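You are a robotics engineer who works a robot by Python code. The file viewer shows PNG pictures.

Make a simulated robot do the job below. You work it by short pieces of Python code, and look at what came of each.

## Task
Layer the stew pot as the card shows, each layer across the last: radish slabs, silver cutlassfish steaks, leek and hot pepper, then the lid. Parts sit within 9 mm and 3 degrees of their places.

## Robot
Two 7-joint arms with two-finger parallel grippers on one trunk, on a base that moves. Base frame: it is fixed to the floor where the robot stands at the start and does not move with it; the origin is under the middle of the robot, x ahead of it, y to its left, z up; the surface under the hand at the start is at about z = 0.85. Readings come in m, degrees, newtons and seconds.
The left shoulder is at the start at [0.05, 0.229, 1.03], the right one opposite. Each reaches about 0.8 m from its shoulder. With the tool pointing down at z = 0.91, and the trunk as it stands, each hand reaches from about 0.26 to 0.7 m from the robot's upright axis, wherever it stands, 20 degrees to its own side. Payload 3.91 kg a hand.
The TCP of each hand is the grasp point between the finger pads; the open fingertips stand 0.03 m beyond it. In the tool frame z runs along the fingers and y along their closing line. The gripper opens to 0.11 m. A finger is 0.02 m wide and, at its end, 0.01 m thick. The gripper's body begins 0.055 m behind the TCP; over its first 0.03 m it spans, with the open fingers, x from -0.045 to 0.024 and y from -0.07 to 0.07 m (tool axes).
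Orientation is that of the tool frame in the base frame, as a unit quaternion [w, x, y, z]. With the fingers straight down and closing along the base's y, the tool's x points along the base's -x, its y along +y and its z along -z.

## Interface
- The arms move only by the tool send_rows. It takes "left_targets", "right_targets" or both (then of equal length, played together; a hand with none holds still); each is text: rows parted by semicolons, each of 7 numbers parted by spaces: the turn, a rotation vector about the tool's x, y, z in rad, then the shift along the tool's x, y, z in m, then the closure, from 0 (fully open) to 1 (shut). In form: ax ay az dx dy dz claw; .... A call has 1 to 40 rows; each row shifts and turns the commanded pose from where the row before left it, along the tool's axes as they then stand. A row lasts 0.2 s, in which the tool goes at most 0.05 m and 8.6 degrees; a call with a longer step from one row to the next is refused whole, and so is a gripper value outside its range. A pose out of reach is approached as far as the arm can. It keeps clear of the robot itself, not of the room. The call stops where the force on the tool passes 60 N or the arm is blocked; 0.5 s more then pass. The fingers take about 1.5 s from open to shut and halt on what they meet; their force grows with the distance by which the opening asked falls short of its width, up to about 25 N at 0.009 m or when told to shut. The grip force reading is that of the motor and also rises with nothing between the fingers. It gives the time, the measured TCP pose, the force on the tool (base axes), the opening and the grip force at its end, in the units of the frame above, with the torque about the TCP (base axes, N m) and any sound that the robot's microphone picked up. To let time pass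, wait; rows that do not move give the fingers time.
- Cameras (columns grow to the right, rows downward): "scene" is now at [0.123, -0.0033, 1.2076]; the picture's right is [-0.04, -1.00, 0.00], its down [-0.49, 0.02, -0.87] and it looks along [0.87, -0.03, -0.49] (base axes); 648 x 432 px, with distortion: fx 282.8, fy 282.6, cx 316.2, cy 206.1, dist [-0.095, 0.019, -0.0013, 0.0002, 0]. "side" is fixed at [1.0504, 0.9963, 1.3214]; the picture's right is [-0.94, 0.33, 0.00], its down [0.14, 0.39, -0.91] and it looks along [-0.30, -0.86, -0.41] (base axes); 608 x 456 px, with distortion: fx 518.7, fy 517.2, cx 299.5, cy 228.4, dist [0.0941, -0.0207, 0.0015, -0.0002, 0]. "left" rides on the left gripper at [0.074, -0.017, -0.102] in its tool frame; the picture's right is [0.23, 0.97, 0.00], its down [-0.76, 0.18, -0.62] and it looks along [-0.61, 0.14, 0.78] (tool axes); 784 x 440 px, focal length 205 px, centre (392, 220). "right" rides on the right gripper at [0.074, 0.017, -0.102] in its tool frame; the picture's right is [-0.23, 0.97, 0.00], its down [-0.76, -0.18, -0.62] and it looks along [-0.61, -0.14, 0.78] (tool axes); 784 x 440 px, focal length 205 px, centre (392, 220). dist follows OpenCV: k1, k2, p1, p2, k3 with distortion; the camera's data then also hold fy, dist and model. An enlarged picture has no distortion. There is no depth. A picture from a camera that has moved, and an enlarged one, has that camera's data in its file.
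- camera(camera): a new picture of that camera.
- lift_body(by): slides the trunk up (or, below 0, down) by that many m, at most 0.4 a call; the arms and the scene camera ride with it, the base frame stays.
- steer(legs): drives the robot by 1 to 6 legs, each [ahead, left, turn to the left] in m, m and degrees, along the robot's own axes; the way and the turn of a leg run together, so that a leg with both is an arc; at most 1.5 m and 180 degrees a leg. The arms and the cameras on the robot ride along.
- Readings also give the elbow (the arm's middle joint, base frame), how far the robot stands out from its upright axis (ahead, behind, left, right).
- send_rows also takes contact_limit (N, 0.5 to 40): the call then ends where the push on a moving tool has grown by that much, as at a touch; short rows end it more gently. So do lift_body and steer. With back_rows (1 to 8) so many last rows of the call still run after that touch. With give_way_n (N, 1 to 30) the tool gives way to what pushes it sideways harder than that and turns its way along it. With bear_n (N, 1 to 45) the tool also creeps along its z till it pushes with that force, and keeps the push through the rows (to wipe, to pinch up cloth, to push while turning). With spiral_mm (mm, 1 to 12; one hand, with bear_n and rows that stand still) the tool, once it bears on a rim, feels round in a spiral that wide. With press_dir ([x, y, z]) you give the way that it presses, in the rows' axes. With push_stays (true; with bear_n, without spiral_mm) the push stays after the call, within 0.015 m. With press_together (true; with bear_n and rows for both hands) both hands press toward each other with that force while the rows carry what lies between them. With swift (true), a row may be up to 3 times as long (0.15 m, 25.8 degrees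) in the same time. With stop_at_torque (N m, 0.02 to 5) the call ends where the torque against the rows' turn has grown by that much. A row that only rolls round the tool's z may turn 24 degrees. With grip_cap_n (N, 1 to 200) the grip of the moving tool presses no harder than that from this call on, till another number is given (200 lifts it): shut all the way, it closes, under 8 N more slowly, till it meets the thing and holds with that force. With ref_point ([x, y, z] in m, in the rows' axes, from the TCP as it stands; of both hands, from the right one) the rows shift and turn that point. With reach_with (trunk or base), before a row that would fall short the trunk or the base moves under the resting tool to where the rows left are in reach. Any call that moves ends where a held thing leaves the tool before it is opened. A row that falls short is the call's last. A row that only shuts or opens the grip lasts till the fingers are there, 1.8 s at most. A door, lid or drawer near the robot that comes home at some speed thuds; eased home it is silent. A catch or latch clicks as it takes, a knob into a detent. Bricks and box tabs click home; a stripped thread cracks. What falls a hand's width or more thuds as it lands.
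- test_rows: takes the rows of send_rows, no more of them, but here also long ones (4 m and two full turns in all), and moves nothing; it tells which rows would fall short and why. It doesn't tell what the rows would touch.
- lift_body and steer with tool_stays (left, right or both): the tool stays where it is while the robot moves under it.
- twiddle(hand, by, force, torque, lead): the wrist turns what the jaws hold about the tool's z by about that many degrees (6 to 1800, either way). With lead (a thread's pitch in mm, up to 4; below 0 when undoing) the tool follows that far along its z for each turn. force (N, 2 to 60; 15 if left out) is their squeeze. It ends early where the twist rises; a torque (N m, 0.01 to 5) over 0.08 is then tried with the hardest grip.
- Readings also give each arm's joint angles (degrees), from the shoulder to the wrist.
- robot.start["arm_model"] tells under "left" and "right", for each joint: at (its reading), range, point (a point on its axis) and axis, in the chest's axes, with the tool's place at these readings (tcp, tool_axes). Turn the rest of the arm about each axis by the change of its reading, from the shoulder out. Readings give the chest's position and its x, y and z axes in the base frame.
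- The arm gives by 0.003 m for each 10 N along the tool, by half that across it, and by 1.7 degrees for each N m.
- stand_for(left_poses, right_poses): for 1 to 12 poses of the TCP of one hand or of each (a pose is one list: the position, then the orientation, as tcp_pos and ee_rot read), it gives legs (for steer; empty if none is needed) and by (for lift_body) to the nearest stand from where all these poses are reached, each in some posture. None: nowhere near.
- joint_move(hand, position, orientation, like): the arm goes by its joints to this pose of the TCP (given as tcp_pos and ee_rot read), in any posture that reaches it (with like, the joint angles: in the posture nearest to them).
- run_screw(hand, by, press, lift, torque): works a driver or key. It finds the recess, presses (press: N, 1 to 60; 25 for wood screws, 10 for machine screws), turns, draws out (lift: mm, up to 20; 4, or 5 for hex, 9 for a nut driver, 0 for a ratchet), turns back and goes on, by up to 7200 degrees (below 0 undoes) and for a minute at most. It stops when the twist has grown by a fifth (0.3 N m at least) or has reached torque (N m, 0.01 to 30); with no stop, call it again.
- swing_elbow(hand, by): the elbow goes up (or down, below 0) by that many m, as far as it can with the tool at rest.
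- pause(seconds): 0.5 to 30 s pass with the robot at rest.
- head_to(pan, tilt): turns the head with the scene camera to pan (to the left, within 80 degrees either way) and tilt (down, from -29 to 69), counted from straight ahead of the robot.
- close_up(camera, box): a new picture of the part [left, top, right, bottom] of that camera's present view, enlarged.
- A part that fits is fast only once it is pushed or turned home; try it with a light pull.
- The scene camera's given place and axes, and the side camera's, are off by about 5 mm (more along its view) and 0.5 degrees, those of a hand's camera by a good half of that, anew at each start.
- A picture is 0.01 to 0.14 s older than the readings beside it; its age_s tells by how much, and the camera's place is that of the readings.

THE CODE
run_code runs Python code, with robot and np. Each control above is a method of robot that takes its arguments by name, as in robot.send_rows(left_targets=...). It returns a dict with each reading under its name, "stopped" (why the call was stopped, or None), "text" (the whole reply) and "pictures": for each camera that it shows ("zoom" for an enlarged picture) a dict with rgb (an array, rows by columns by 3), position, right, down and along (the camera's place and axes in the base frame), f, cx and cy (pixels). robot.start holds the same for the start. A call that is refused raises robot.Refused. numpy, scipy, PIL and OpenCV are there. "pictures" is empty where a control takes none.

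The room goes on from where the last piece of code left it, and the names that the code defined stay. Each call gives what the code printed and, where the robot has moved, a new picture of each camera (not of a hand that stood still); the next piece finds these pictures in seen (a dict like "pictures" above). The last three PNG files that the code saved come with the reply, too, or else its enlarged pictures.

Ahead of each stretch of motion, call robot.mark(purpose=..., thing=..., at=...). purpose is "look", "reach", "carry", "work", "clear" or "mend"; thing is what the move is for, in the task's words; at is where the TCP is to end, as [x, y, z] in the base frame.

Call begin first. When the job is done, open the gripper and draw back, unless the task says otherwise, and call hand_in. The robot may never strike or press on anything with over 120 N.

Request:
begin()

```text
The code runs in /workdir/runs/start0.
t: 0.0
left_tcp_pos: [0.3984, 0.1225, 1.1162]
left_ee_rot: [0.0, 0.0, 1.0, 0.0]
left_contact_force: [0.1, 1.2, 0.7]
left_torque: [-0.01, 0.01, -0.01]
left_finger_gap: 0.11
left_grasp_force: 0.1
left_joint angles: [119.3, 30.2, -77.3, 90.8, -61.8, 115.2, -109.9]
left_elbow: [0.2926, 0.3692, 1.1701]
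right_tcp_pos: [0.4363, -0.1978, 1.0841]
right_ee_rot: [0.001, 0.0, 1.0, 0.0]
right_contact_force: [0.3, 0.1, -0.1]
right_torque: [0.0, 0.0, 0.05]
right_finger_gap: 0.11
right_grasp_force: 0.0
right_joint angles: [115.3, 39.9, -80.1, 90.1, -68.7, 115.2, -123.2]
right_elbow: [0.2736, -0.4137, 1.1396]
trunk travel left (down, up): [-0.25, 0.253]
robot x, y, heading: [-0.0005, -0.001, -0.1]
stands out: [0.485, 0.295, 0.435, 0.48]
chest position: [-0.0005, -0.001, 1.0301]
chest axes: [[1.0, 0.0, 0.0], [0.0, 1.0, 0.0], [0.0, 0.0, 1.0]]
head pan, tilt: [-2.0, 29.4]
at 0 s; pictures: scene, right, left, side
```

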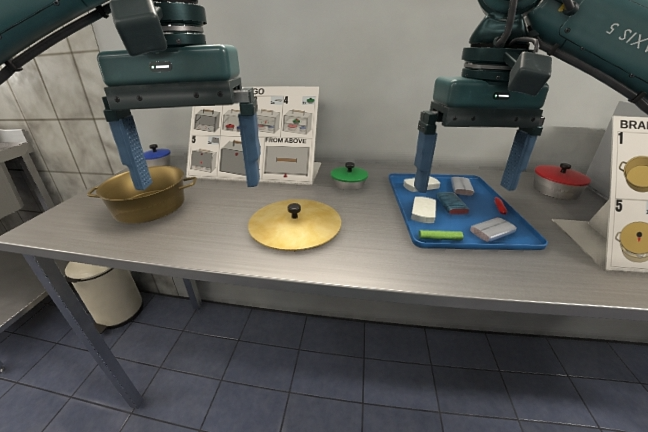

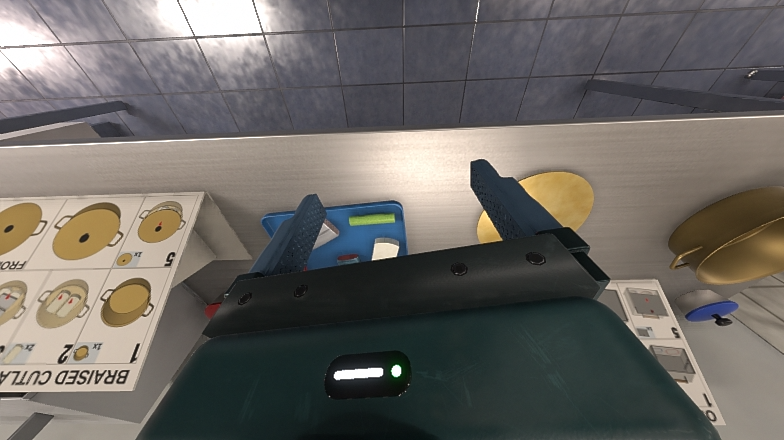

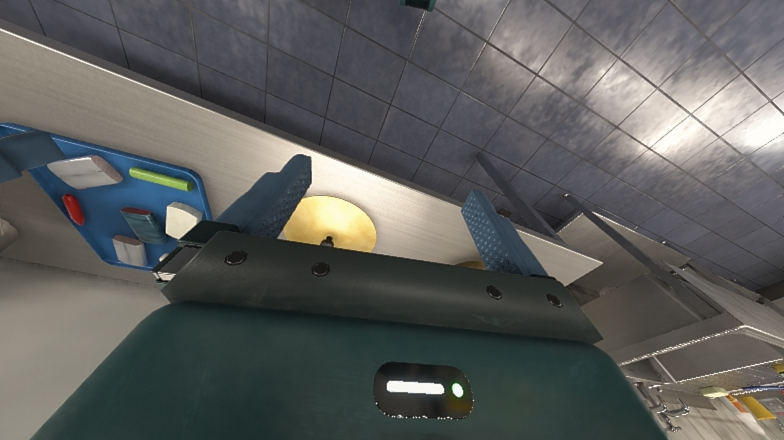

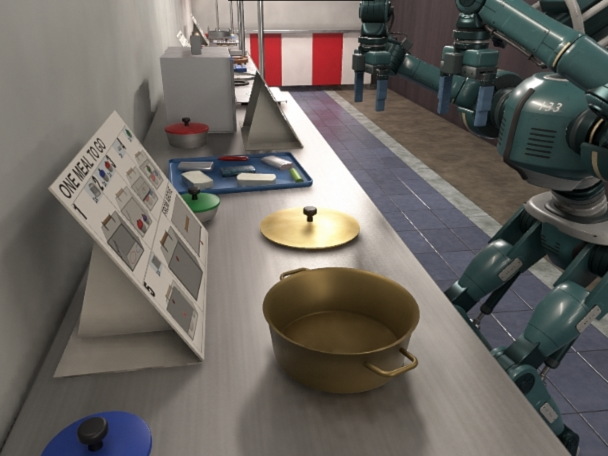

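```python
print(robot.start.keys())
print(robot.start['arm_model'])
print({k:(v if k!='rgb' else v.shape) for k,v in robot.start['pictures']['scene'].items()})
from PIL import Image
r=robot.close_up(camera='right',box=[0,180,260,400])
z=r['pictures']['zoom']; print({k:(v if k!='rgb' else v.shape) for k,v in z.items()})
Image.fromarray(z['rgb'][::-1,::-1]).save('card_r.png')
r=robot.close_up(camera='scene',box=[380,150,560,270])
Image.fromarray(r['pictures']['zoom']['rgb']).save('tray.png')
print(r['text'])
```

```text
dict_keys(['stopped', 'text', 't', 'left_tcp_pos', 'left_ee_rot', 'left_contact_force', 'left_torque', 'left_finger_gap', 'left_grasp_force', 'left_joint angles', 'left_elbow', 'right_tcp_pos', 'right_ee_rot', 'right_contact_force', 'right_torque', 'right_finger_gap', 'right_grasp_force', 'right_joint angles', 'right_elbow', 'trunk travel left (down, up)', 'robot x, y, heading', 'stands out', 'chest position', 'chest axes', 'head pan, tilt', 'pictures', 'arm_model'])
{'left': {'at': [119.26, 30.19, -77.3, 90.83, -61.76, 115.16, -109.94], 'range': [[-66.0, 170.0], [-23.0, 147.0], [-147.0, 147.0], [2.0, 144.0], [-164.0, 164.0], [-115.0, 115.0], [-172.0, 172.0]], 'point': [[0.05, 0.1646, 0.0], [0.05, 0.229, 0.0], [0.1201, 0.2758, 0.0393], [0.2902, 0.368, 0.1396], [0.3351, 0.2962, 0.189], [0.3982, 0.1227, 0.2758], [0.3983, 0.1227, 0.2208]], 'axis': [[0.0, -1.0, 0.0], [-0.4888, 0.0, 0.8724], [-0.7541, -0.5028, -0.4225], [0.5733, -0.19, -0.797], [-0.3096, 0.8504, -0.4254], [0.9396, 0.3424, 0.0005], [-0.0006, 0.0, 1.0]], 'slides': [False, False, False, False, False, False, False], 'tcp': [0.3983, 0.1227, 0.0858], 'tool_axes': [[-1.0, -0.0015, -0.0006], [-0.0015, 1.0, 0.0], [0.0006, 0.0, -1.0]]}, 'right': {'at': [115.31, 39.86, -80.08, 90.07, -68.7, 115.16, -123.23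], 'range': [[-66.0, 170.0], [-23.0, 147.0], [-147.0, 147.0], [2.0, 144.0], [-164.0, 164.0], [-115.0, 115.0], [-172.0, 172.0]], 'point': [[0.05, -0.1646, 0.0], [0.05, -0.229, 0.0], [0.1145, -0.2886, 0.0305], [0.2751, -0.4126, 0.1102], [0.3366, -0.3527, 0.1576], [0.4378, -0.1983, 0.2444], [0.4378, -0.1983, 0.1894]], 'axis': [[0.0, -1.0, 0.0], [0.4275, 0.0, -0.904], [0.6939, -0.641, 0.3281], [-0.5209, -0.1322, 0.8433], [0.4963, 0.7569, 0.4252], [-0.8363, 0.5483, 0.0001], [-0.0001, 0.0001, -1.0]], 'slides': [False, False, False, False, False, False, False], 'tcp': [0.4378, -0.1983, 0.0544], 'tool_axes': [[-1.0, 0.0004, 0.0001], [0.0004, 1.0, 0.0001], [-0.0001, 0.0001, -1.0]]}}
{'position': array([ 0.123 , -0.0033,  1.2076]), 'right': array([-0.0351, -0.9994,  0.    ]), 'down': array([-0.4905,  0.0172, -0.8713]), 'along': array([ 0.8707, -0.0306, -0.4908]), 'f': 282.8, 'cx': 316.2, 'cy': 206.1, 'fy': 282.6, 'dist': array([-0.095 ,  0.019 , -0.0013,  0.0002,  0.    ]), 'model': 'radial', 'age_s': 0.108, 'rgb': (432, 648, 3)}
{'position': array([ 0.3646, -0.1799,  1.187 ]), 'right': array([0.2282, 0.9737, 0.0014]), 'down': array([ 0.7609, -0.1792,  0.6237]), 'along': array([ 0.6075, -0.1414, -0.7817]), 'f': 410.7, 'cx': 784.0, 'cy': 80.0, 'age_s': 0.121, 'rgb': (440, 784, 3)}
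3.26 times; it has an f, cx and cy of its own
at 0 s; pictures: card_r.png, tray.png
```

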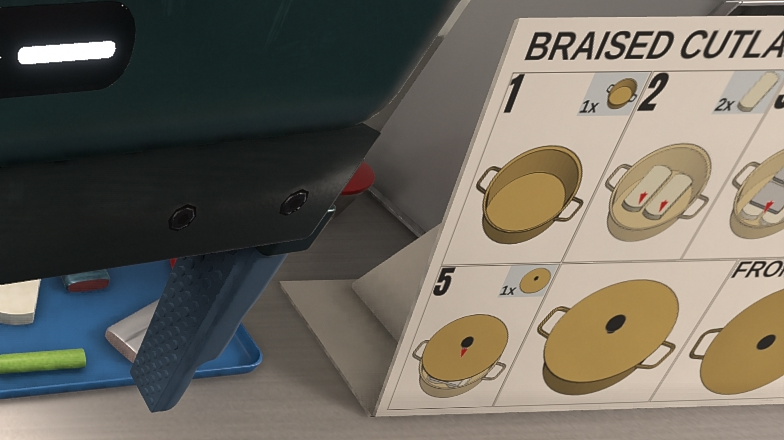

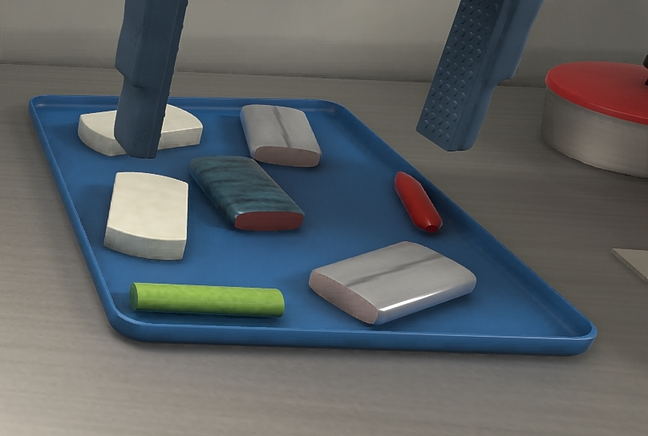

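```python
S0=robot.start['pictures']
Z={}
def zoom(cam,box,name=None):
    r=robot.close_up(camera=cam,box=box); z=r['pictures']['zoom']
    if name: 
        Image.fromarray(z['rgb']).save(name+'.png'); Z[name]=z
    return z
zoom('scene',[380,150,560,270],'tray0')
zoom('scene',[75,140,210,230],'pot0')
zoom('scene',[230,175,360,262],'lid0')
robot.mark(purpose='look',thing='card',at=list(robot.start['right_tcp_pos']))
r=robot.head_to(pan=-40,tilt=25)
print(r['text'])
```

```text
t: 1.4
left_tcp_pos: [0.3984, 0.1225, 1.1162]
left_ee_rot: [0.0, 0.0, 1.0, 0.0]
left_contact_force: [0.3, 0.2, 0.6]
left_torque: [0.0, 0.0, 0.02]
left_finger_gap: 0.11
left_grasp_force: 0.0
left_joint angles: [119.3, 30.2, -77.3, 90.8, -61.8, 115.2, -109.9]
left_elbow: [0.2926, 0.3692, 1.1701]
right_tcp_pos: [0.4363, -0.1978, 1.0841]
right_ee_rot: [0.001, 0.0, 1.0, 0.0]
right_contact_force: [1.2, 0.8, 0.7]
right_torque: [0.03, 0.0, -0.04]
right_finger_gap: 0.11
right_grasp_force: 0.1
right_joint angles: [115.3, 39.9, -80.1, 90.1, -68.7, 115.2, -123.2]
right_elbow: [0.2736, -0.4137, 1.1396]
trunk travel left (down, up): [-0.25, 0.253]
robot x, y, heading: [-0.0005, -0.001, -0.1]
stands out: [0.485, 0.295, 0.435, 0.48]
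chest position: [-0.0005, -0.001, 1.0301]
chest axes: [[1.0, 0.0, 0.0], [0.0, 1.0, 0.0], [0.0, 0.0, 1.0]]
head pan, tilt: [-39.9, 25.0]
at 1 s; pictures: scene, side, tray0.png, pot0.png, lid0.png
```

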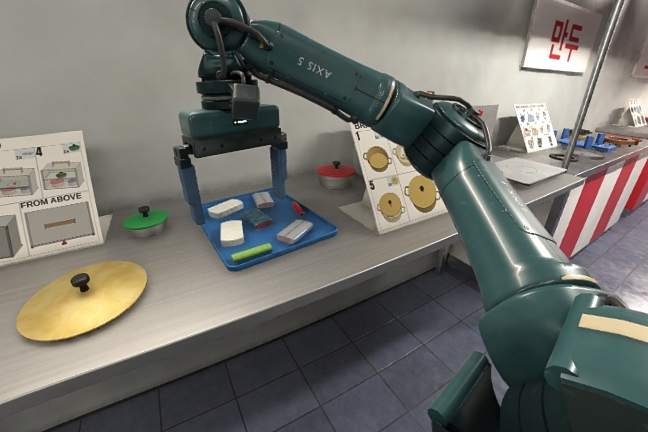

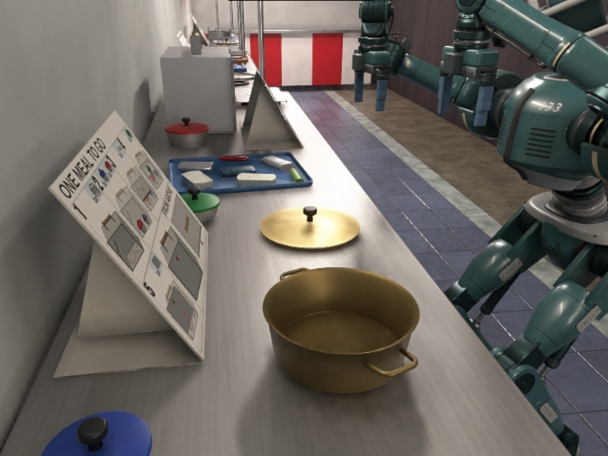

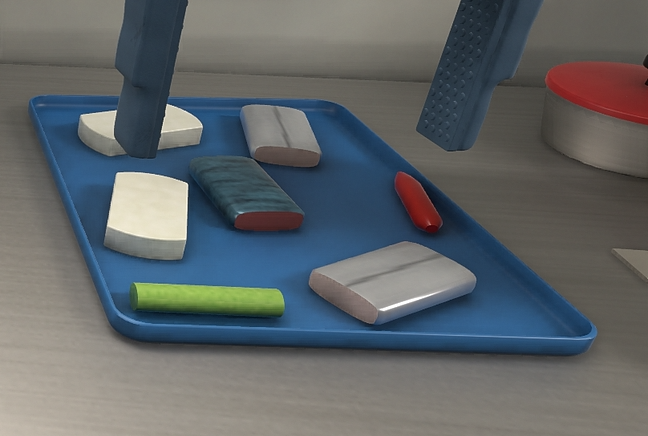

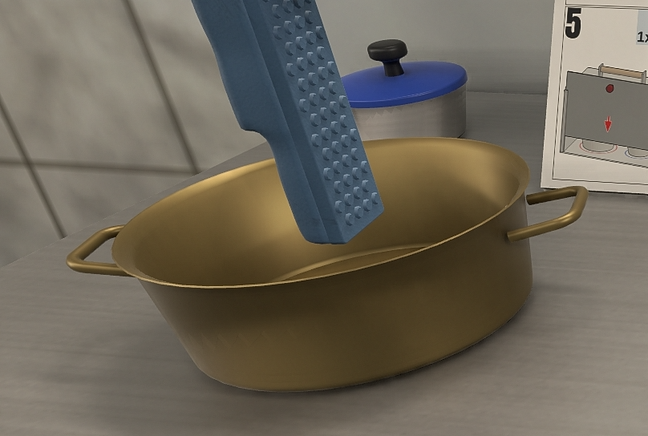

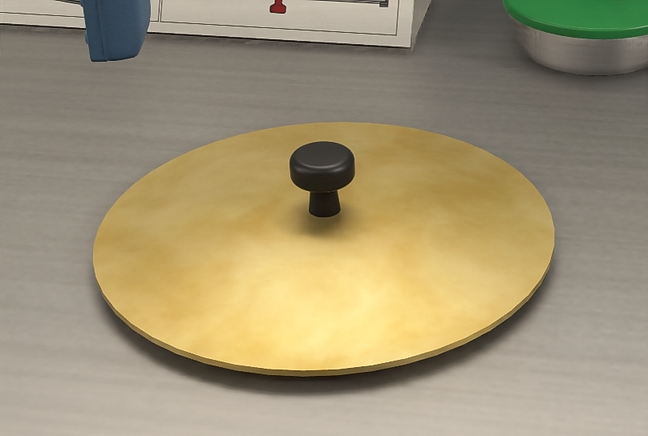

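```python
import cv2
from scipy.spatial.transform import Rotation as Rot
from scipy.optimize import least_squares
def K_of(c):
    return np.array([[c['f'],0,c['cx']],[0,c.get('fy',c['f']),c['cy']],[0,0,1.]])
def R_of(c):
    M=np.array([c['right'],c['down'],c['along']],float).T
    U,_,Vt=np.linalg.svd(M); return U@Vt
def ray(c,uv):
    uv=np.array(uv,float).reshape(-1,1,2)
    d=c.get('dist',None)
    p=cv2.undistortPointsIter(uv,K_of(c),np.array(d,float) if d is not None else np.zeros(5),None,None,(cv2.TERM_CRITERIA_COUNT|cv2.TERM_CRITERIA_EPS,50,1e-9)).reshape(-1,2)
    v=np.c_[p,np.ones(len(p))]@R_of(c).T
    return v/np.linalg.norm(v,axis=1,keepdims=True)
def onz(c,uv,z):
    v=ray(c,uv); p=np.array(c['position'])
    return (p+v*((z-p[2])/v[:,2])[:,None]).squeeze()
def proj(c,P):
    P=np.array(P,float).reshape(-1,3)
    q=(P-c['position'])@R_of(c)
    d=c.get('dist',None)
    uv,_=cv2.projectPoints(q,np.zeros(3),np.zeros(3),K_of(c),np.array(d,float) if d is not None else np.zeros(5))
    return uv.reshape(-1,2).squeeze()
def tri(obs):
    A=np.zeros((3,3));b=np.zeros(3)
    for c,uv in obs:
        v=ray(c,uv)[0];M=np.eye(3)-np.outer(v,v);A+=M;b+=M@c['position']
    X=np.linalg.solve(A,b)
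    res=[np.linalg.norm(np.cross(X-c['position'],ray(c,uv)[0])) for c,uv in obs]
    return X,np.round(res,4)
np.set_printoptions(precision=4,suppress=True,linewidth=160)
S1=dict(seen)
print('knob',tri([(S0['scene'],(294,206.5)),(S0['side'],(310,208))]))
print('tray',onz(S0['scene'],[(390,175),(478,176),(548,245),(412,245)],0.86))
print('tray side',onz(S0['side'],[(168,160),(285,152),(313,184),(175,192)],0.86))
print('pot',onz(S0['side'],[(341,308)],0.93))
print('edge',onz(S0['scene'],[(0,240),(300,280),(640,309)],0.85))
print('card',onz(S1['scene'],[(379,234),(447,211)],0.85))
zoom('side',[155,130,325,215],'tray_s')
zoom('side',[250,255,435,400],'pot_s')
zoom('scene',[190,175,350,280],'tray1')
```

```text
knob (array([0.684 , 0.0257, 0.8948]), array([0.0034, 0.0034]))
tray [[ 0.9303 -0.2635  0.86  ]
 [ 0.9174 -0.5506  0.86  ]
 [ 0.5534 -0.5093  0.86  ]
 [ 0.5715 -0.2139  0.86  ]]
tray side [[ 0.9226 -0.5592  0.86  ]
 [ 0.5644 -0.5288  0.86  ]
 [ 0.5873 -0.2166  0.86  ]
 [ 0.9379 -0.2742  0.86  ]]
pot [0.7993 0.4504 0.93  ]
edge [[ 0.6205  0.7116  0.85  ]
 [ 0.492   0.0124  0.85  ]
 [ 0.3853 -0.5544  0.85  ]]
card [[ 0.4721 -0.5779  0.85  ]
 [ 0.4236 -0.8417  0.85  ]]
at 1 s; pictures: tray_s.png, pot_s.png, tray1.png
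```

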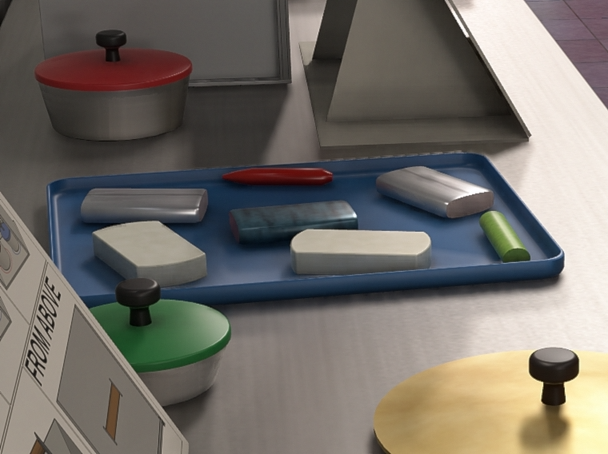

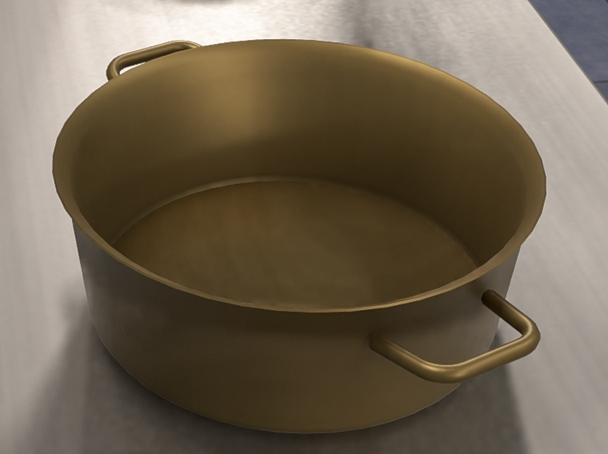

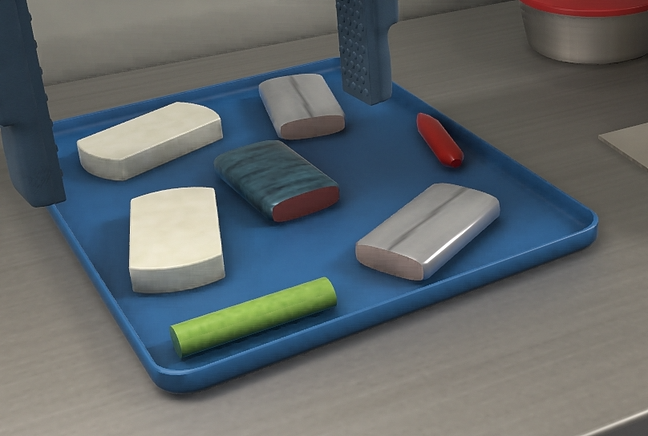

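```python
z=zoom('right',[0,265,160,370]); Z['c12']=z
Image.fromarray(z['rgb'][::-1,::-1]).resize((1568,880),Image.LANCZOS).save('c12.png')
print('card TL',tri([(S0['scene'],(614,116)),(S0['right'],(135,390)),(S0['side'],(258,72))]))
print('card BL',tri([(S0['scene'],(606,269)),(S0['right'],(205,192)),(S0['side'],(303,148))]))
t0,t1,ts=Z['tray0'],Z['tray1'],Z['tray_s']
print('radish A corners')
for a,b,c in [((105,229),(129,268),(431,237)),((185,239),(223,254),(420,230)),((118,172),(131,198),(291,238)),((188,183),(214,189),(305,229))]:
    print(onz(t0,a,0.875),onz(t1,b,0.875),onz(ts,c,0.875))
for n,uv in dict(radA=(175,228),radB=(150,130),fish1=(430,220),fish2=(302,97),mack=(278,170),leek=(254,310),pep=(440,136)).items():
    print(n,onz(t1,uv,0.875))
zoom('side',[420,60,608,456],'robot_s')
```

```text
card TL (array([ 0.6258, -0.6006,  1.1083]), array([0.0082, 0.0057, 0.0117]))
card BL (array([ 0.4821, -0.5816,  0.849 ]), array([0.0049, 0.0072, 0.0036]))
radish A corners
[ 0.6681 -0.2422  0.875 ] [ 0.6593 -0.2428  0.875 ] [ 0.6719 -0.2749  0.875 ]
[ 0.653  -0.2927  0.875 ] [ 0.639  -0.2908  0.875 ] [ 0.675  -0.2934  0.875 ]
[ 0.753  -0.2809  0.875 ] [ 0.739  -0.2773  0.875 ] [ 0.7709 -0.3072  0.875 ]
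[ 0.7332 -0.3281  0.875 ] [ 0.7164 -0.3234  0.875 ] [ 0.7561 -0.3244  0.875 ]
radA [ 0.6852 -0.2824  0.875 ]
radB [ 0.829  -0.3292  0.875 ]
fish1 [ 0.5941 -0.4065  0.875 ]
fish2 [ 0.8115 -0.4436  0.875 ]
mack [ 0.7138 -0.3684  0.875 ]
leek [ 0.5758 -0.277   0.875 ]
pep [ 0.6872 -0.4831  0.875 ]
at 1 s; pictures: c12.png, robot_s.png
```

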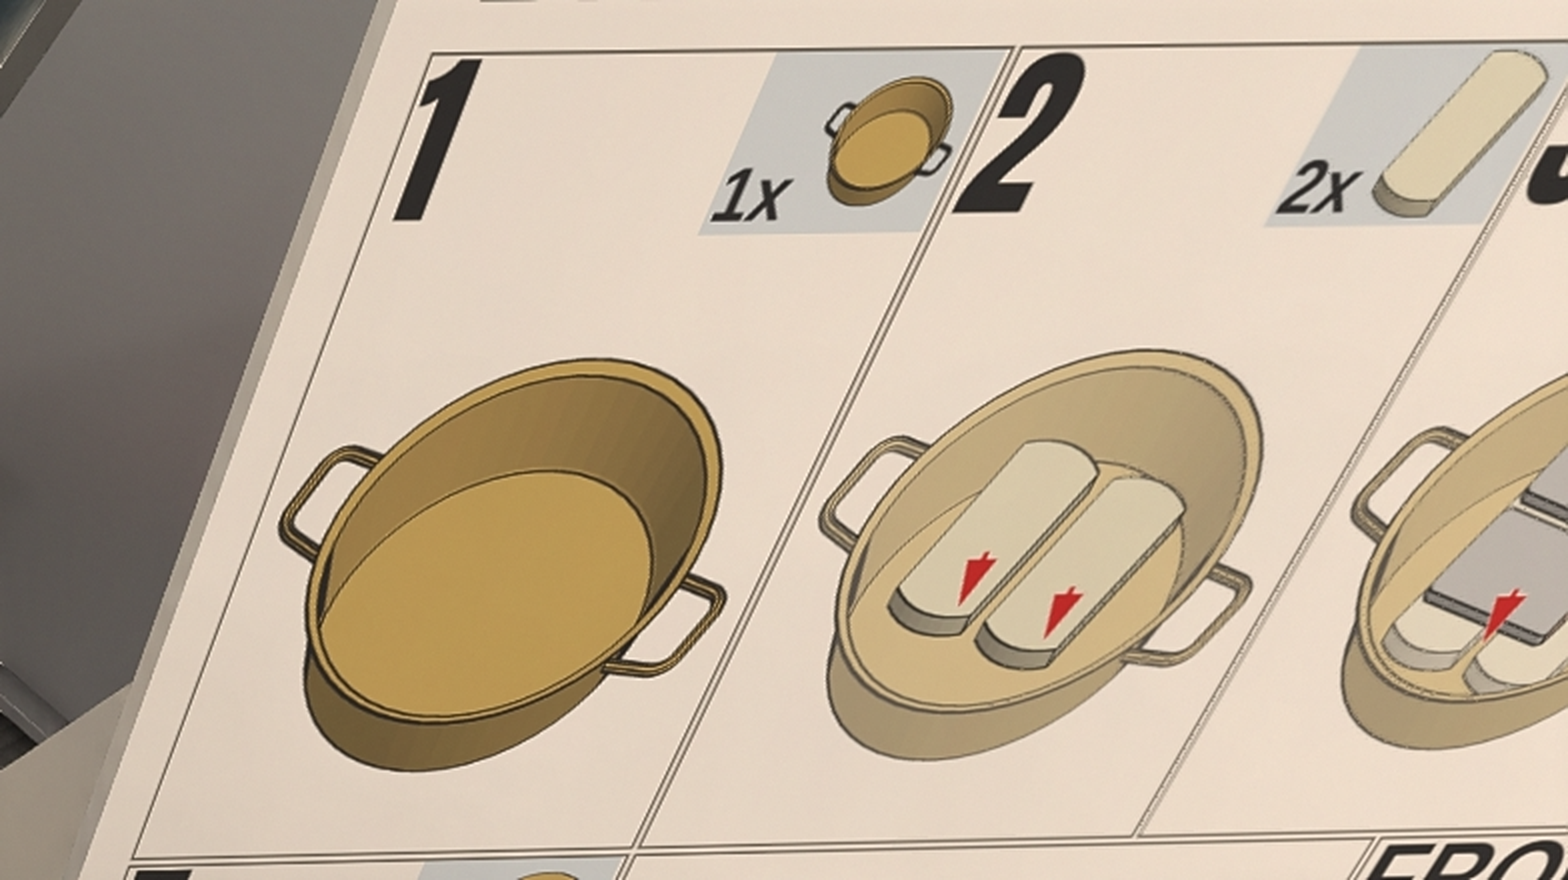

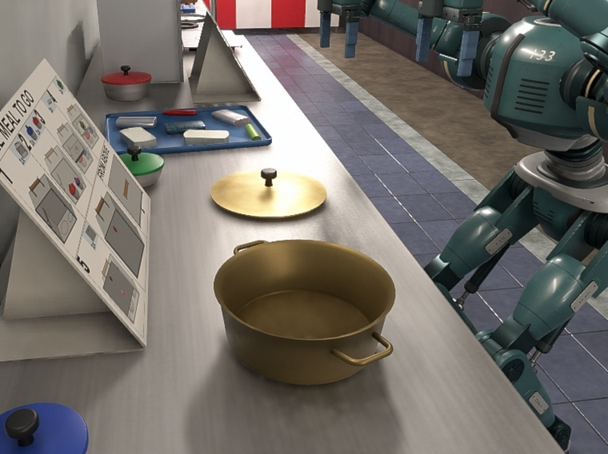

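```python
TH=np.radians(-10.5)
U=np.array([np.cos(TH),np.sin(TH),0]);V=np.array([-np.sin(TH),np.cos(TH),0])
def uv(P):
    P=np.array(P);return np.stack([P@U,P@V,P[...,2]],-1)
def xy(u,v,z=0): return u*U+v*V+np.array([0,0,z])
print('leg foot',uv(onz(S0['scene'],[(137,405),(198,305)],0)))
print('leg top',uv(onz(S0['scene'],[(38,255)],0.81)))
print('legs from right cam',uv(onz(S0['right'],[(590,88),(125,106)],0)))
print('bin',uv(onz(S0['scene'],[(120,322)],0)))
def ony(c,p,y):
    v=ray(c,p)[0];return c['position']+v*(y-c['position'][1])/v[1]
print('knees',ony(S0['side'],(443,293),-0.12),ony(S0['side'],(492,350),0.12),'waist',ony(S0['side'],(520,205),0),'chest',ony(S0['side'],(497,130),0))
print('edge',uv(onz(S0['side'],[(290,92),(575,455)],0.85)))
def quat_down(yaw):
    # yaw: turn of the start orientation about base z
    R=Rot.from_euler('z',yaw,degrees=True)*Rot.from_quat([0,1,0,0]);q=R.as_quat();return [q[3],q[0],q[1],q[2]]
print(robot.stand_for(left_poses=[[0.69,-0.285,0.89]+quat_down(-20),[0.594,-0.407,0.89]+quat_down(-60),[0.576,-0.277,0.89]+quat_down(-95)],right_poses=[[0.83,-0.33,0.89]+quat_down(-60),[0.812,-0.444,0.89]+quat_down(-20),[0.687,-0.483,0.89]+quat_down(-20)]))
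```

```text
leg foot [[0.5243 0.806  0.    ]
 [1.0558 0.8115 0.    ]]
leg top [0.4902 0.7335 0.81  ]
legs from right cam [[ 0.5587  0.8531  0.    ]
 [ 0.5265 -1.4827  0.    ]]
bin [0.8692 1.1653 0.    ]
knees [ 0.2082 -0.12    0.5042] [0.2203 0.12   0.4769] waist [0.1022 0.     0.817 ] chest [0.2111 0.     1.0212]
edge [[ 0.48   -1.54    0.85  ]
 [ 0.4859  0.7879  0.85  ]]
{'stopped': None, 'text': 'legs: [[0.3, -0.15, 0.0], [0.0, 0.0, -15.0]]\nby: 0.0', 'legs': [[0.3, -0.15, 0.0], [0.0, 0.0, -15.0]], 'by': 0.0, 'pictures': {}}
at 1 s; pictures: scene, side
```

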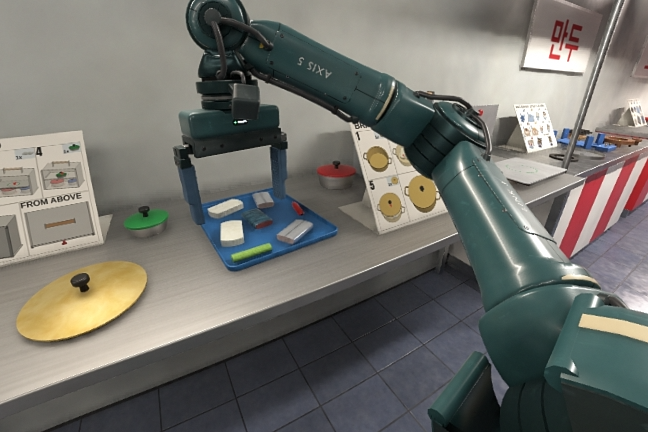

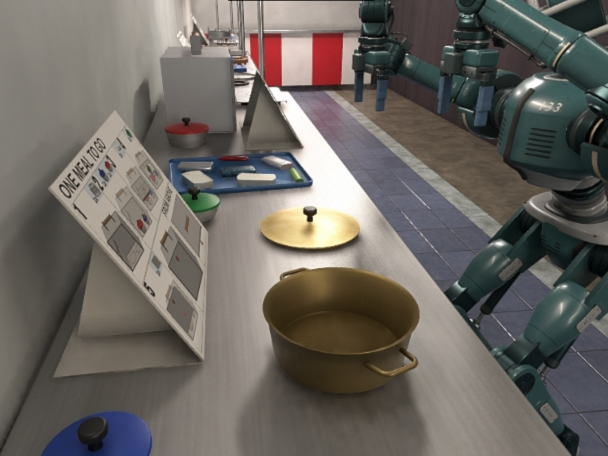

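```python
def moved_cam(c,u,v,hd,dz):
    R=Rot.from_euler('z',hd,degrees=True).as_matrix()
    d=dict(c);d['position']=R@c['position']+xy(u,v,dz)
    for k in('right','down','along'):d[k]=R@c[k]
    return d
cardP=[xy(0.58,-0.484,0.85),xy(0.725,-0.484,1.108),xy(0.725,-0.86,1.108),xy(0.58,-0.86,0.85)]
print(proj(S0['right'],cardP))
for u,v,dz in[(0,-0.12,0),(0.05,-0.12,0),(0,-0.12,0.15),(0.05,-0.12,0.15),(0.1,-0.12,0.15),(0.1,-0.15,0.15)]:
    print(u,v,dz,proj(moved_cam(S0['right'],u,v,-10.5,dz),cardP).round().tolist())
print(uv(onz(S0['scene'],[(186,176),(313,184)],0.85)))
print(uv(onz(S1['scene'],[(379,234),(447,211)],0.85)))
```

```text
[[ 200.6739  194.3957]
 [ 129.9091  385.1478]
 [-125.7575  389.0861]
 [  13.9101  202.2818]]
0 -0.12 0 [[328.0, 213.0], [327.0, 393.0], [128.0, 406.0], [177.0, 243.0]]
0.05 -0.12 0 [[317.0, 193.0], [311.0, 383.0], [96.0, 399.0], [156.0, 227.0]]
0 -0.12 0.15 [[342.0, 179.0], [345.0, 300.0], [193.0, 320.0], [219.0, 206.0]]
0.05 -0.12 0.15 [[334.0, 161.0], [335.0, 286.0], [174.0, 309.0], [206.0, 192.0]]
0.1 -0.12 0.15 [[326.0, 141.0], [324.0, 270.0], [152.0, 297.0], [191.0, 175.0]]
0.1 -0.15 0.15 [[338.0, 138.0], [340.0, 267.0], [164.0, 295.0], [200.0, 173.0]]
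[[0.884  0.5621 0.85  ]
 [0.8814 0.1422 0.85  ]]
[[ 0.5696 -0.4822  0.85  ]
 [ 0.5698 -0.7504  0.85  ]]
at 1 s; pictures: none, as the robot has not moved
```

```python
cardP=[xy(0.575,-0.484,0.85),xy(0.72,-0.484,1.108),xy(0.72,-0.90,1.108),xy(0.575,-0.90,0.85)]
ims=[]
for u,v,hd,dz in[(0,0,0,0.15),(0.0,0,-10.5,0.15),(0.08,-0.03,-10.5,0.15),(0.15,-0.06,-10.5,0.15),(0.05,0,-10.5,0.0),(0.08,-0.03,-5,0.15)]:
    p=proj(moved_cam(S0['right'],u,v,hd,dz),cardP)
    im=S0['right']['rgb'].copy();cv2.polylines(im,[p.round().astype(np.int32)],True,(255,0,0),2);cv2.putText(im,str((u,v,hd,dz)),(10,30),0,0.8,(255,255,0),2);ims.append(im[:,:450])
Image.fromarray(np.vstack([np.hstack(ims[:3]),np.hstack(ims[3:])])).save('plan.png')
```

```text
at 1 s; pictures: plan.png
```

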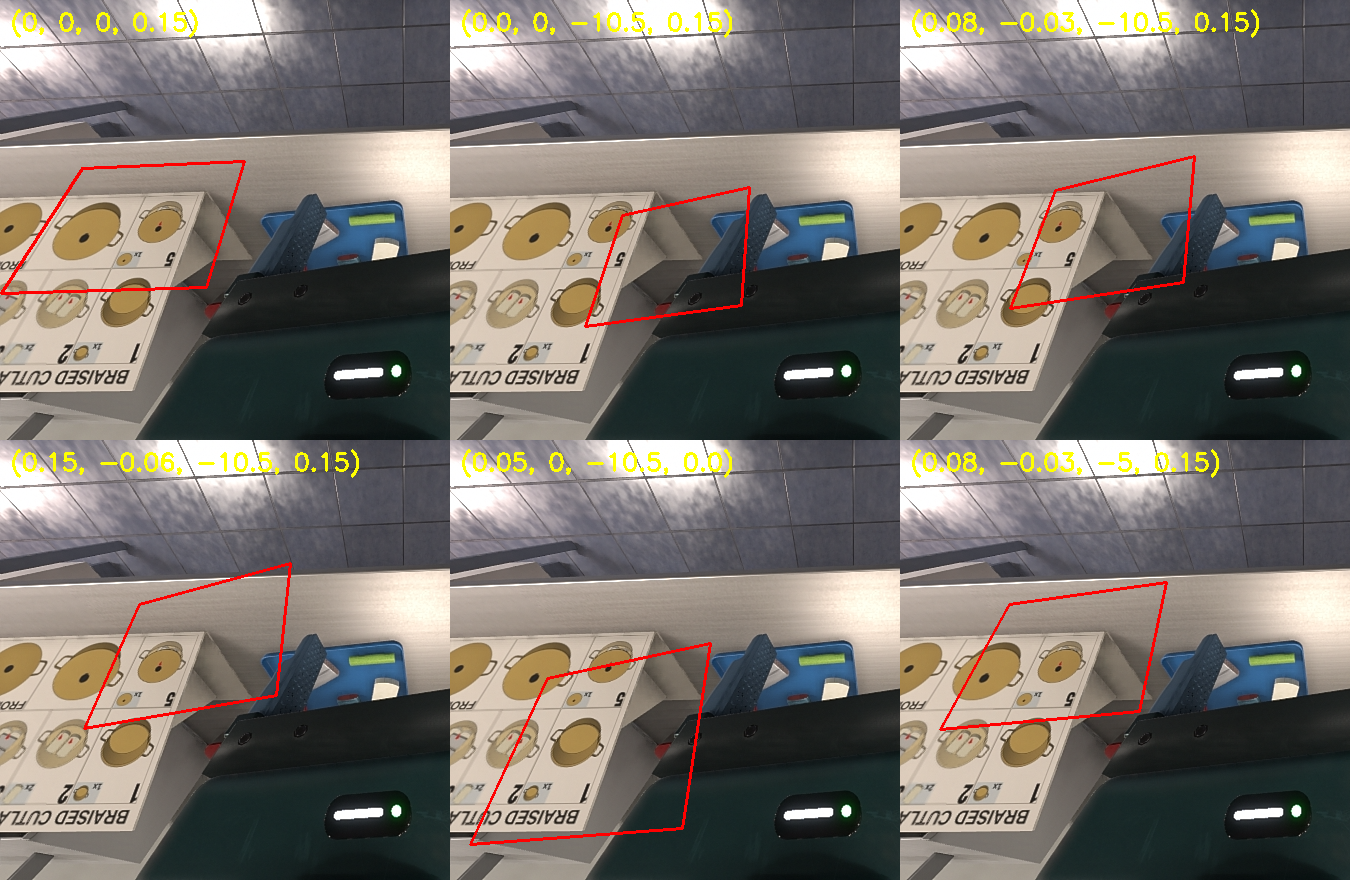

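```python
C0=[zoom('right',[x,y,x+130,y+73]) for x,y in[(0,270),(60,265),(100,190),(30,195),(0,195),(0,320),(30,320)]]
robot.mark(purpose='reach',thing='radish slabs',at=[0.436,-0.198,1.234])
r=robot.lift_body(by=0.15)
print(r['text'])
z=zoom('right',[0,155,260,301]);Z['card_all']=z
Image.fromarray(z['rgb'][::-1,::-1]).resize((1568,880),Image.LANCZOS).save('card_all.png')
```

```text
t: 3.8
left_tcp_pos: [0.3988, 0.1225, 1.2664]
left_ee_rot: [0.0, 0.0, 1.0, 0.0]
left_contact_force: [0.7, -0.2, 0.0]
left_torque: [-0.03, -0.05, 0.01]
left_finger_gap: 0.11
left_grasp_force: 0.0
left_joint angles: [119.3, 30.2, -77.3, 90.8, -61.8, 115.2, -110.0]
left_elbow: [0.2894, 0.371, 1.3207]
right_tcp_pos: [0.4395, -0.1992, 1.234]
right_ee_rot: [0.001, 0.0, 1.0, 0.0]
right_contact_force: [0.3, 0.6, -0.6]
right_torque: [0.03, 0.01, 0.04]
right_finger_gap: 0.11
right_grasp_force: 0.1
right_joint angles: [115.3, 39.9, -80.2, 90.1, -68.7, 115.1, -123.3]
right_elbow: [0.273, -0.4141, 1.2909]
trunk travel left (down, up): [-0.4, 0.103]
robot x, y, heading: [-0.0005, -0.001, -0.1]
stands out: [0.485, 0.295, 0.435, 0.48]
chest position: [-0.0006, -0.0003, 1.1799]
chest axes: [[1.0, 0.0, -0.0002], [0.0, 1.0, 0.0], [0.0002, 0.0, 1.0]]
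head pan, tilt: [-39.9, 25.0]
at 4 s; pictures: scene, right, left, side, card_all.png
```

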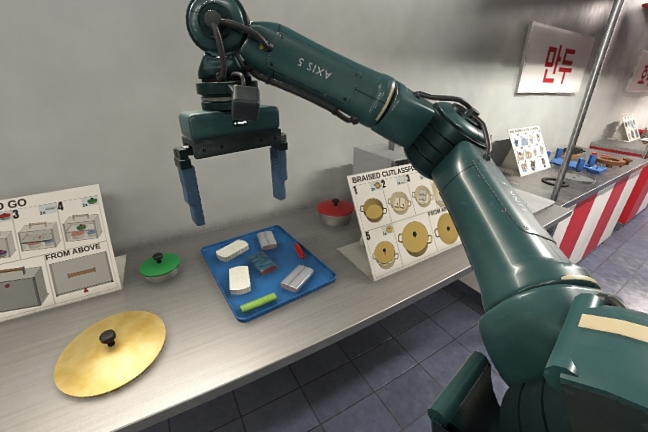

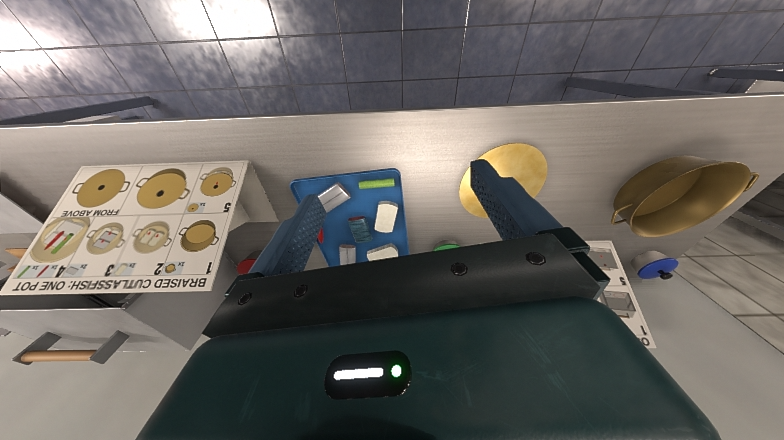

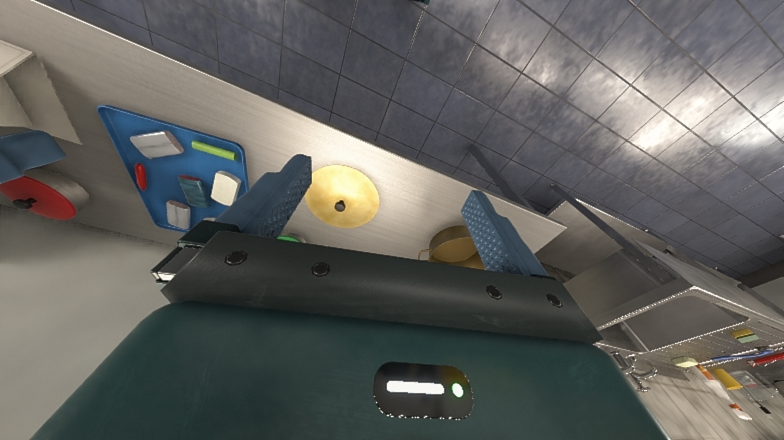

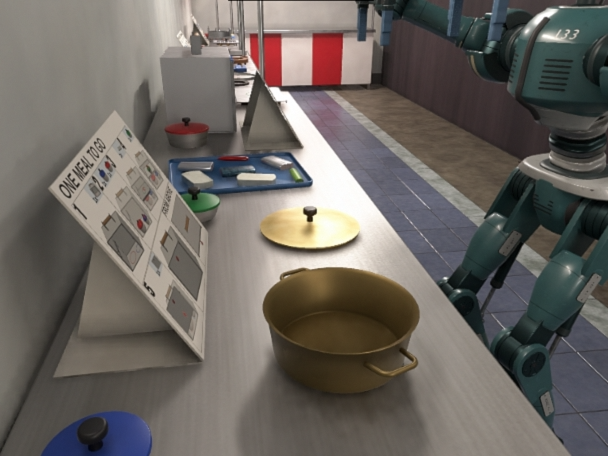

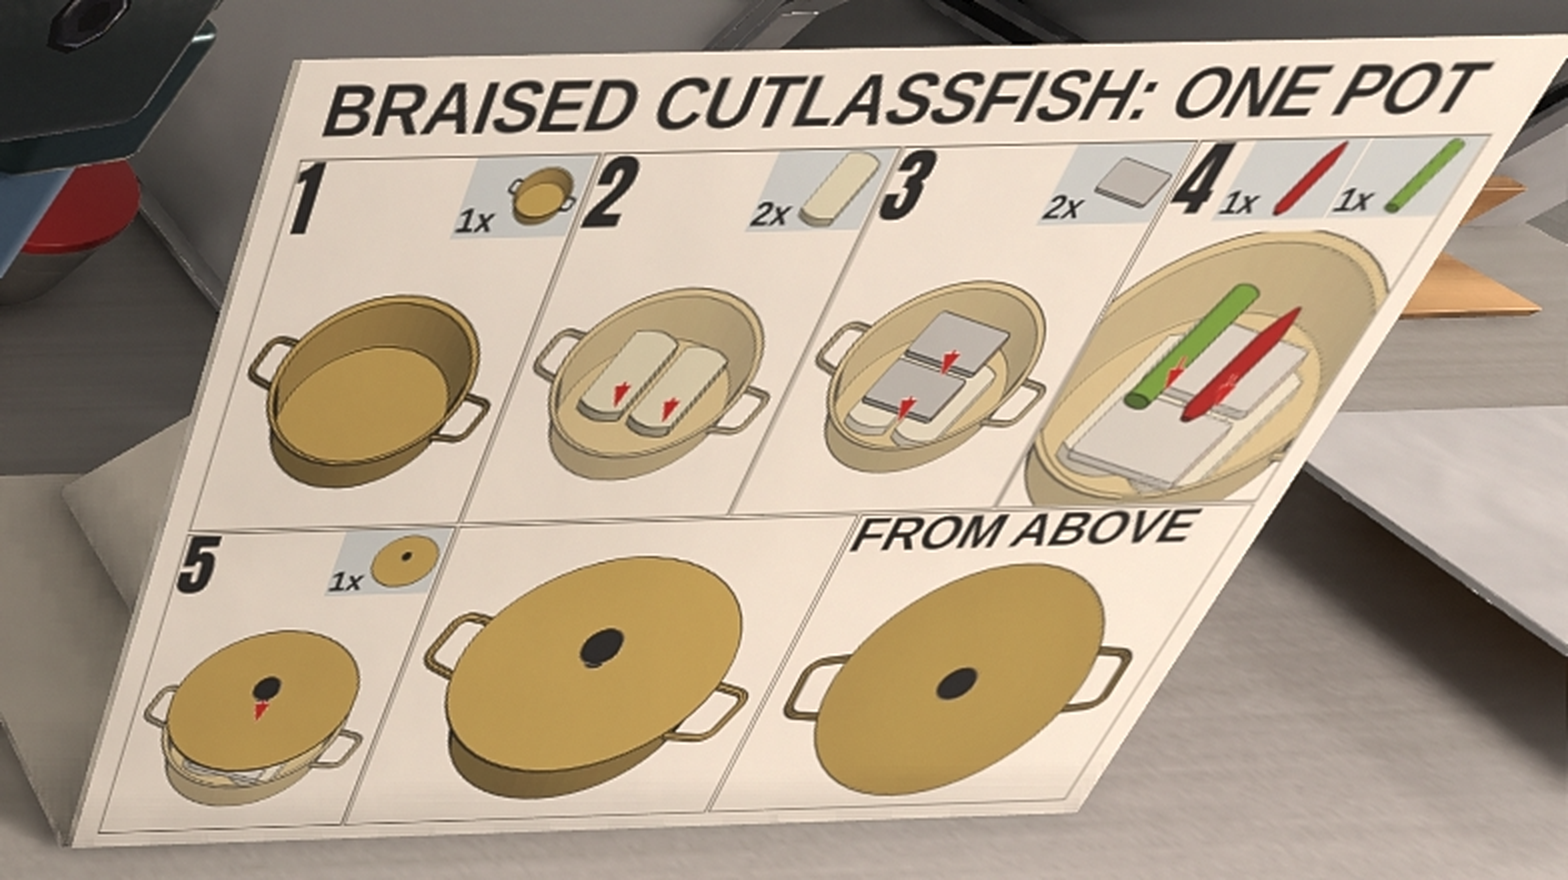

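```python
S2=dict(seen)
ca=Z['card_all']
def unflip(p): 
    p=np.array(p,float);return np.c_[783-((p[:,0]+0.5)/2-0.5),439-((p[:,1]+0.5)/2-0.5)]
fr=unflip([(301,160),(1491,135),(1069,801),(99,832)])
def cardpts(x,ab):
    R=Rot.from_rotvec(x[3:6]).as_matrix();return x[:3]+np.array(ab)@R[:,:2].T
ex=-V;ey=-(0.49*U+np.array([0,0,0.87]));R0=np.c_[ex,ey,np.cross(ex,ey)]
W=0.40
def res(x): return (proj(ca,cardpts(x,[(0,0),(W,0),(W,x[6]),(0,x[6])]))-fr).ravel()
s=least_squares(res,np.r_[xy(0.705,-0.49,1.08),Rot.from_matrix(R0).as_rotvec(),0.25]);cx_=s.x;print(s.x,s.fun,uv(s.x[:3]))
def rect(c,x,a0,a1,b0,b1,sc):
    a=np.arange(a0,a1,1/sc);b=np.arange(b0,b1,1/sc);A,B=np.meshgrid(a,b)
    P=cardpts(x,np.c_[A.ravel(),B.ravel()]);q=(P-c['position'])@R_of(c)
    mx=(q[:,0]/q[:,2]*c['f']+c['cx']).reshape(A.shape).astype(np.float32);my=(q[:,1]/q[:,2]*c['f']+c['cy']).reshape(A.shape).astype(np.float32)
    return cv2.remap(c['rgb'],mx,my,cv2.INTER_CUBIC)
PAN={}
for n,(a0,a1,b0,b1) in dict(p1=(0,0.1,0.025,0.13),p2=(0.1,0.2,0.025,0.13),p3=(0.2,0.3,0.025,0.13),p4=(0.3,0.4,0.025,0.13),p5=(0,0.1,0.15,0.255),p6=(0.1,0.25,0.125,0.255),p7=(0.25,0.4,0.125,0.255),icons=(0.25,0.4,-0.002,0.035)).items():
    c=proj(S2['right'],cardpts(cx_,[((a0+a1)/2,(b0+b1)/2)]))
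    acc=[]
    for k in range(6):
        x=max(0,int(c[0]-65))+k;y=int(c[1]-38)+k%3
        acc.append(rect(zoom('right',[x,y,x+130,y+73]),cx_,a0,a1,b0,b1,10000).astype(float))
    PAN[n]=np.mean(acc,0).astype(np.uint8);Image.fromarray(PAN[n]).save(n+'.png')
for n in('p2','p3','p4'):Image.fromarray(PAN[n]).save(n+'.png')
```

```text
[ 0.6054 -0.5999  1.0904 -1.4454  1.7629 -1.0147  0.2611] [ 0.2679  0.1834 -0.1355 -0.191   0.1653  0.1318 -0.33   -0.1252] [ 0.7046 -0.4796  1.0904]
at 4 s; pictures: p2.png, p3.png, p4.png
```

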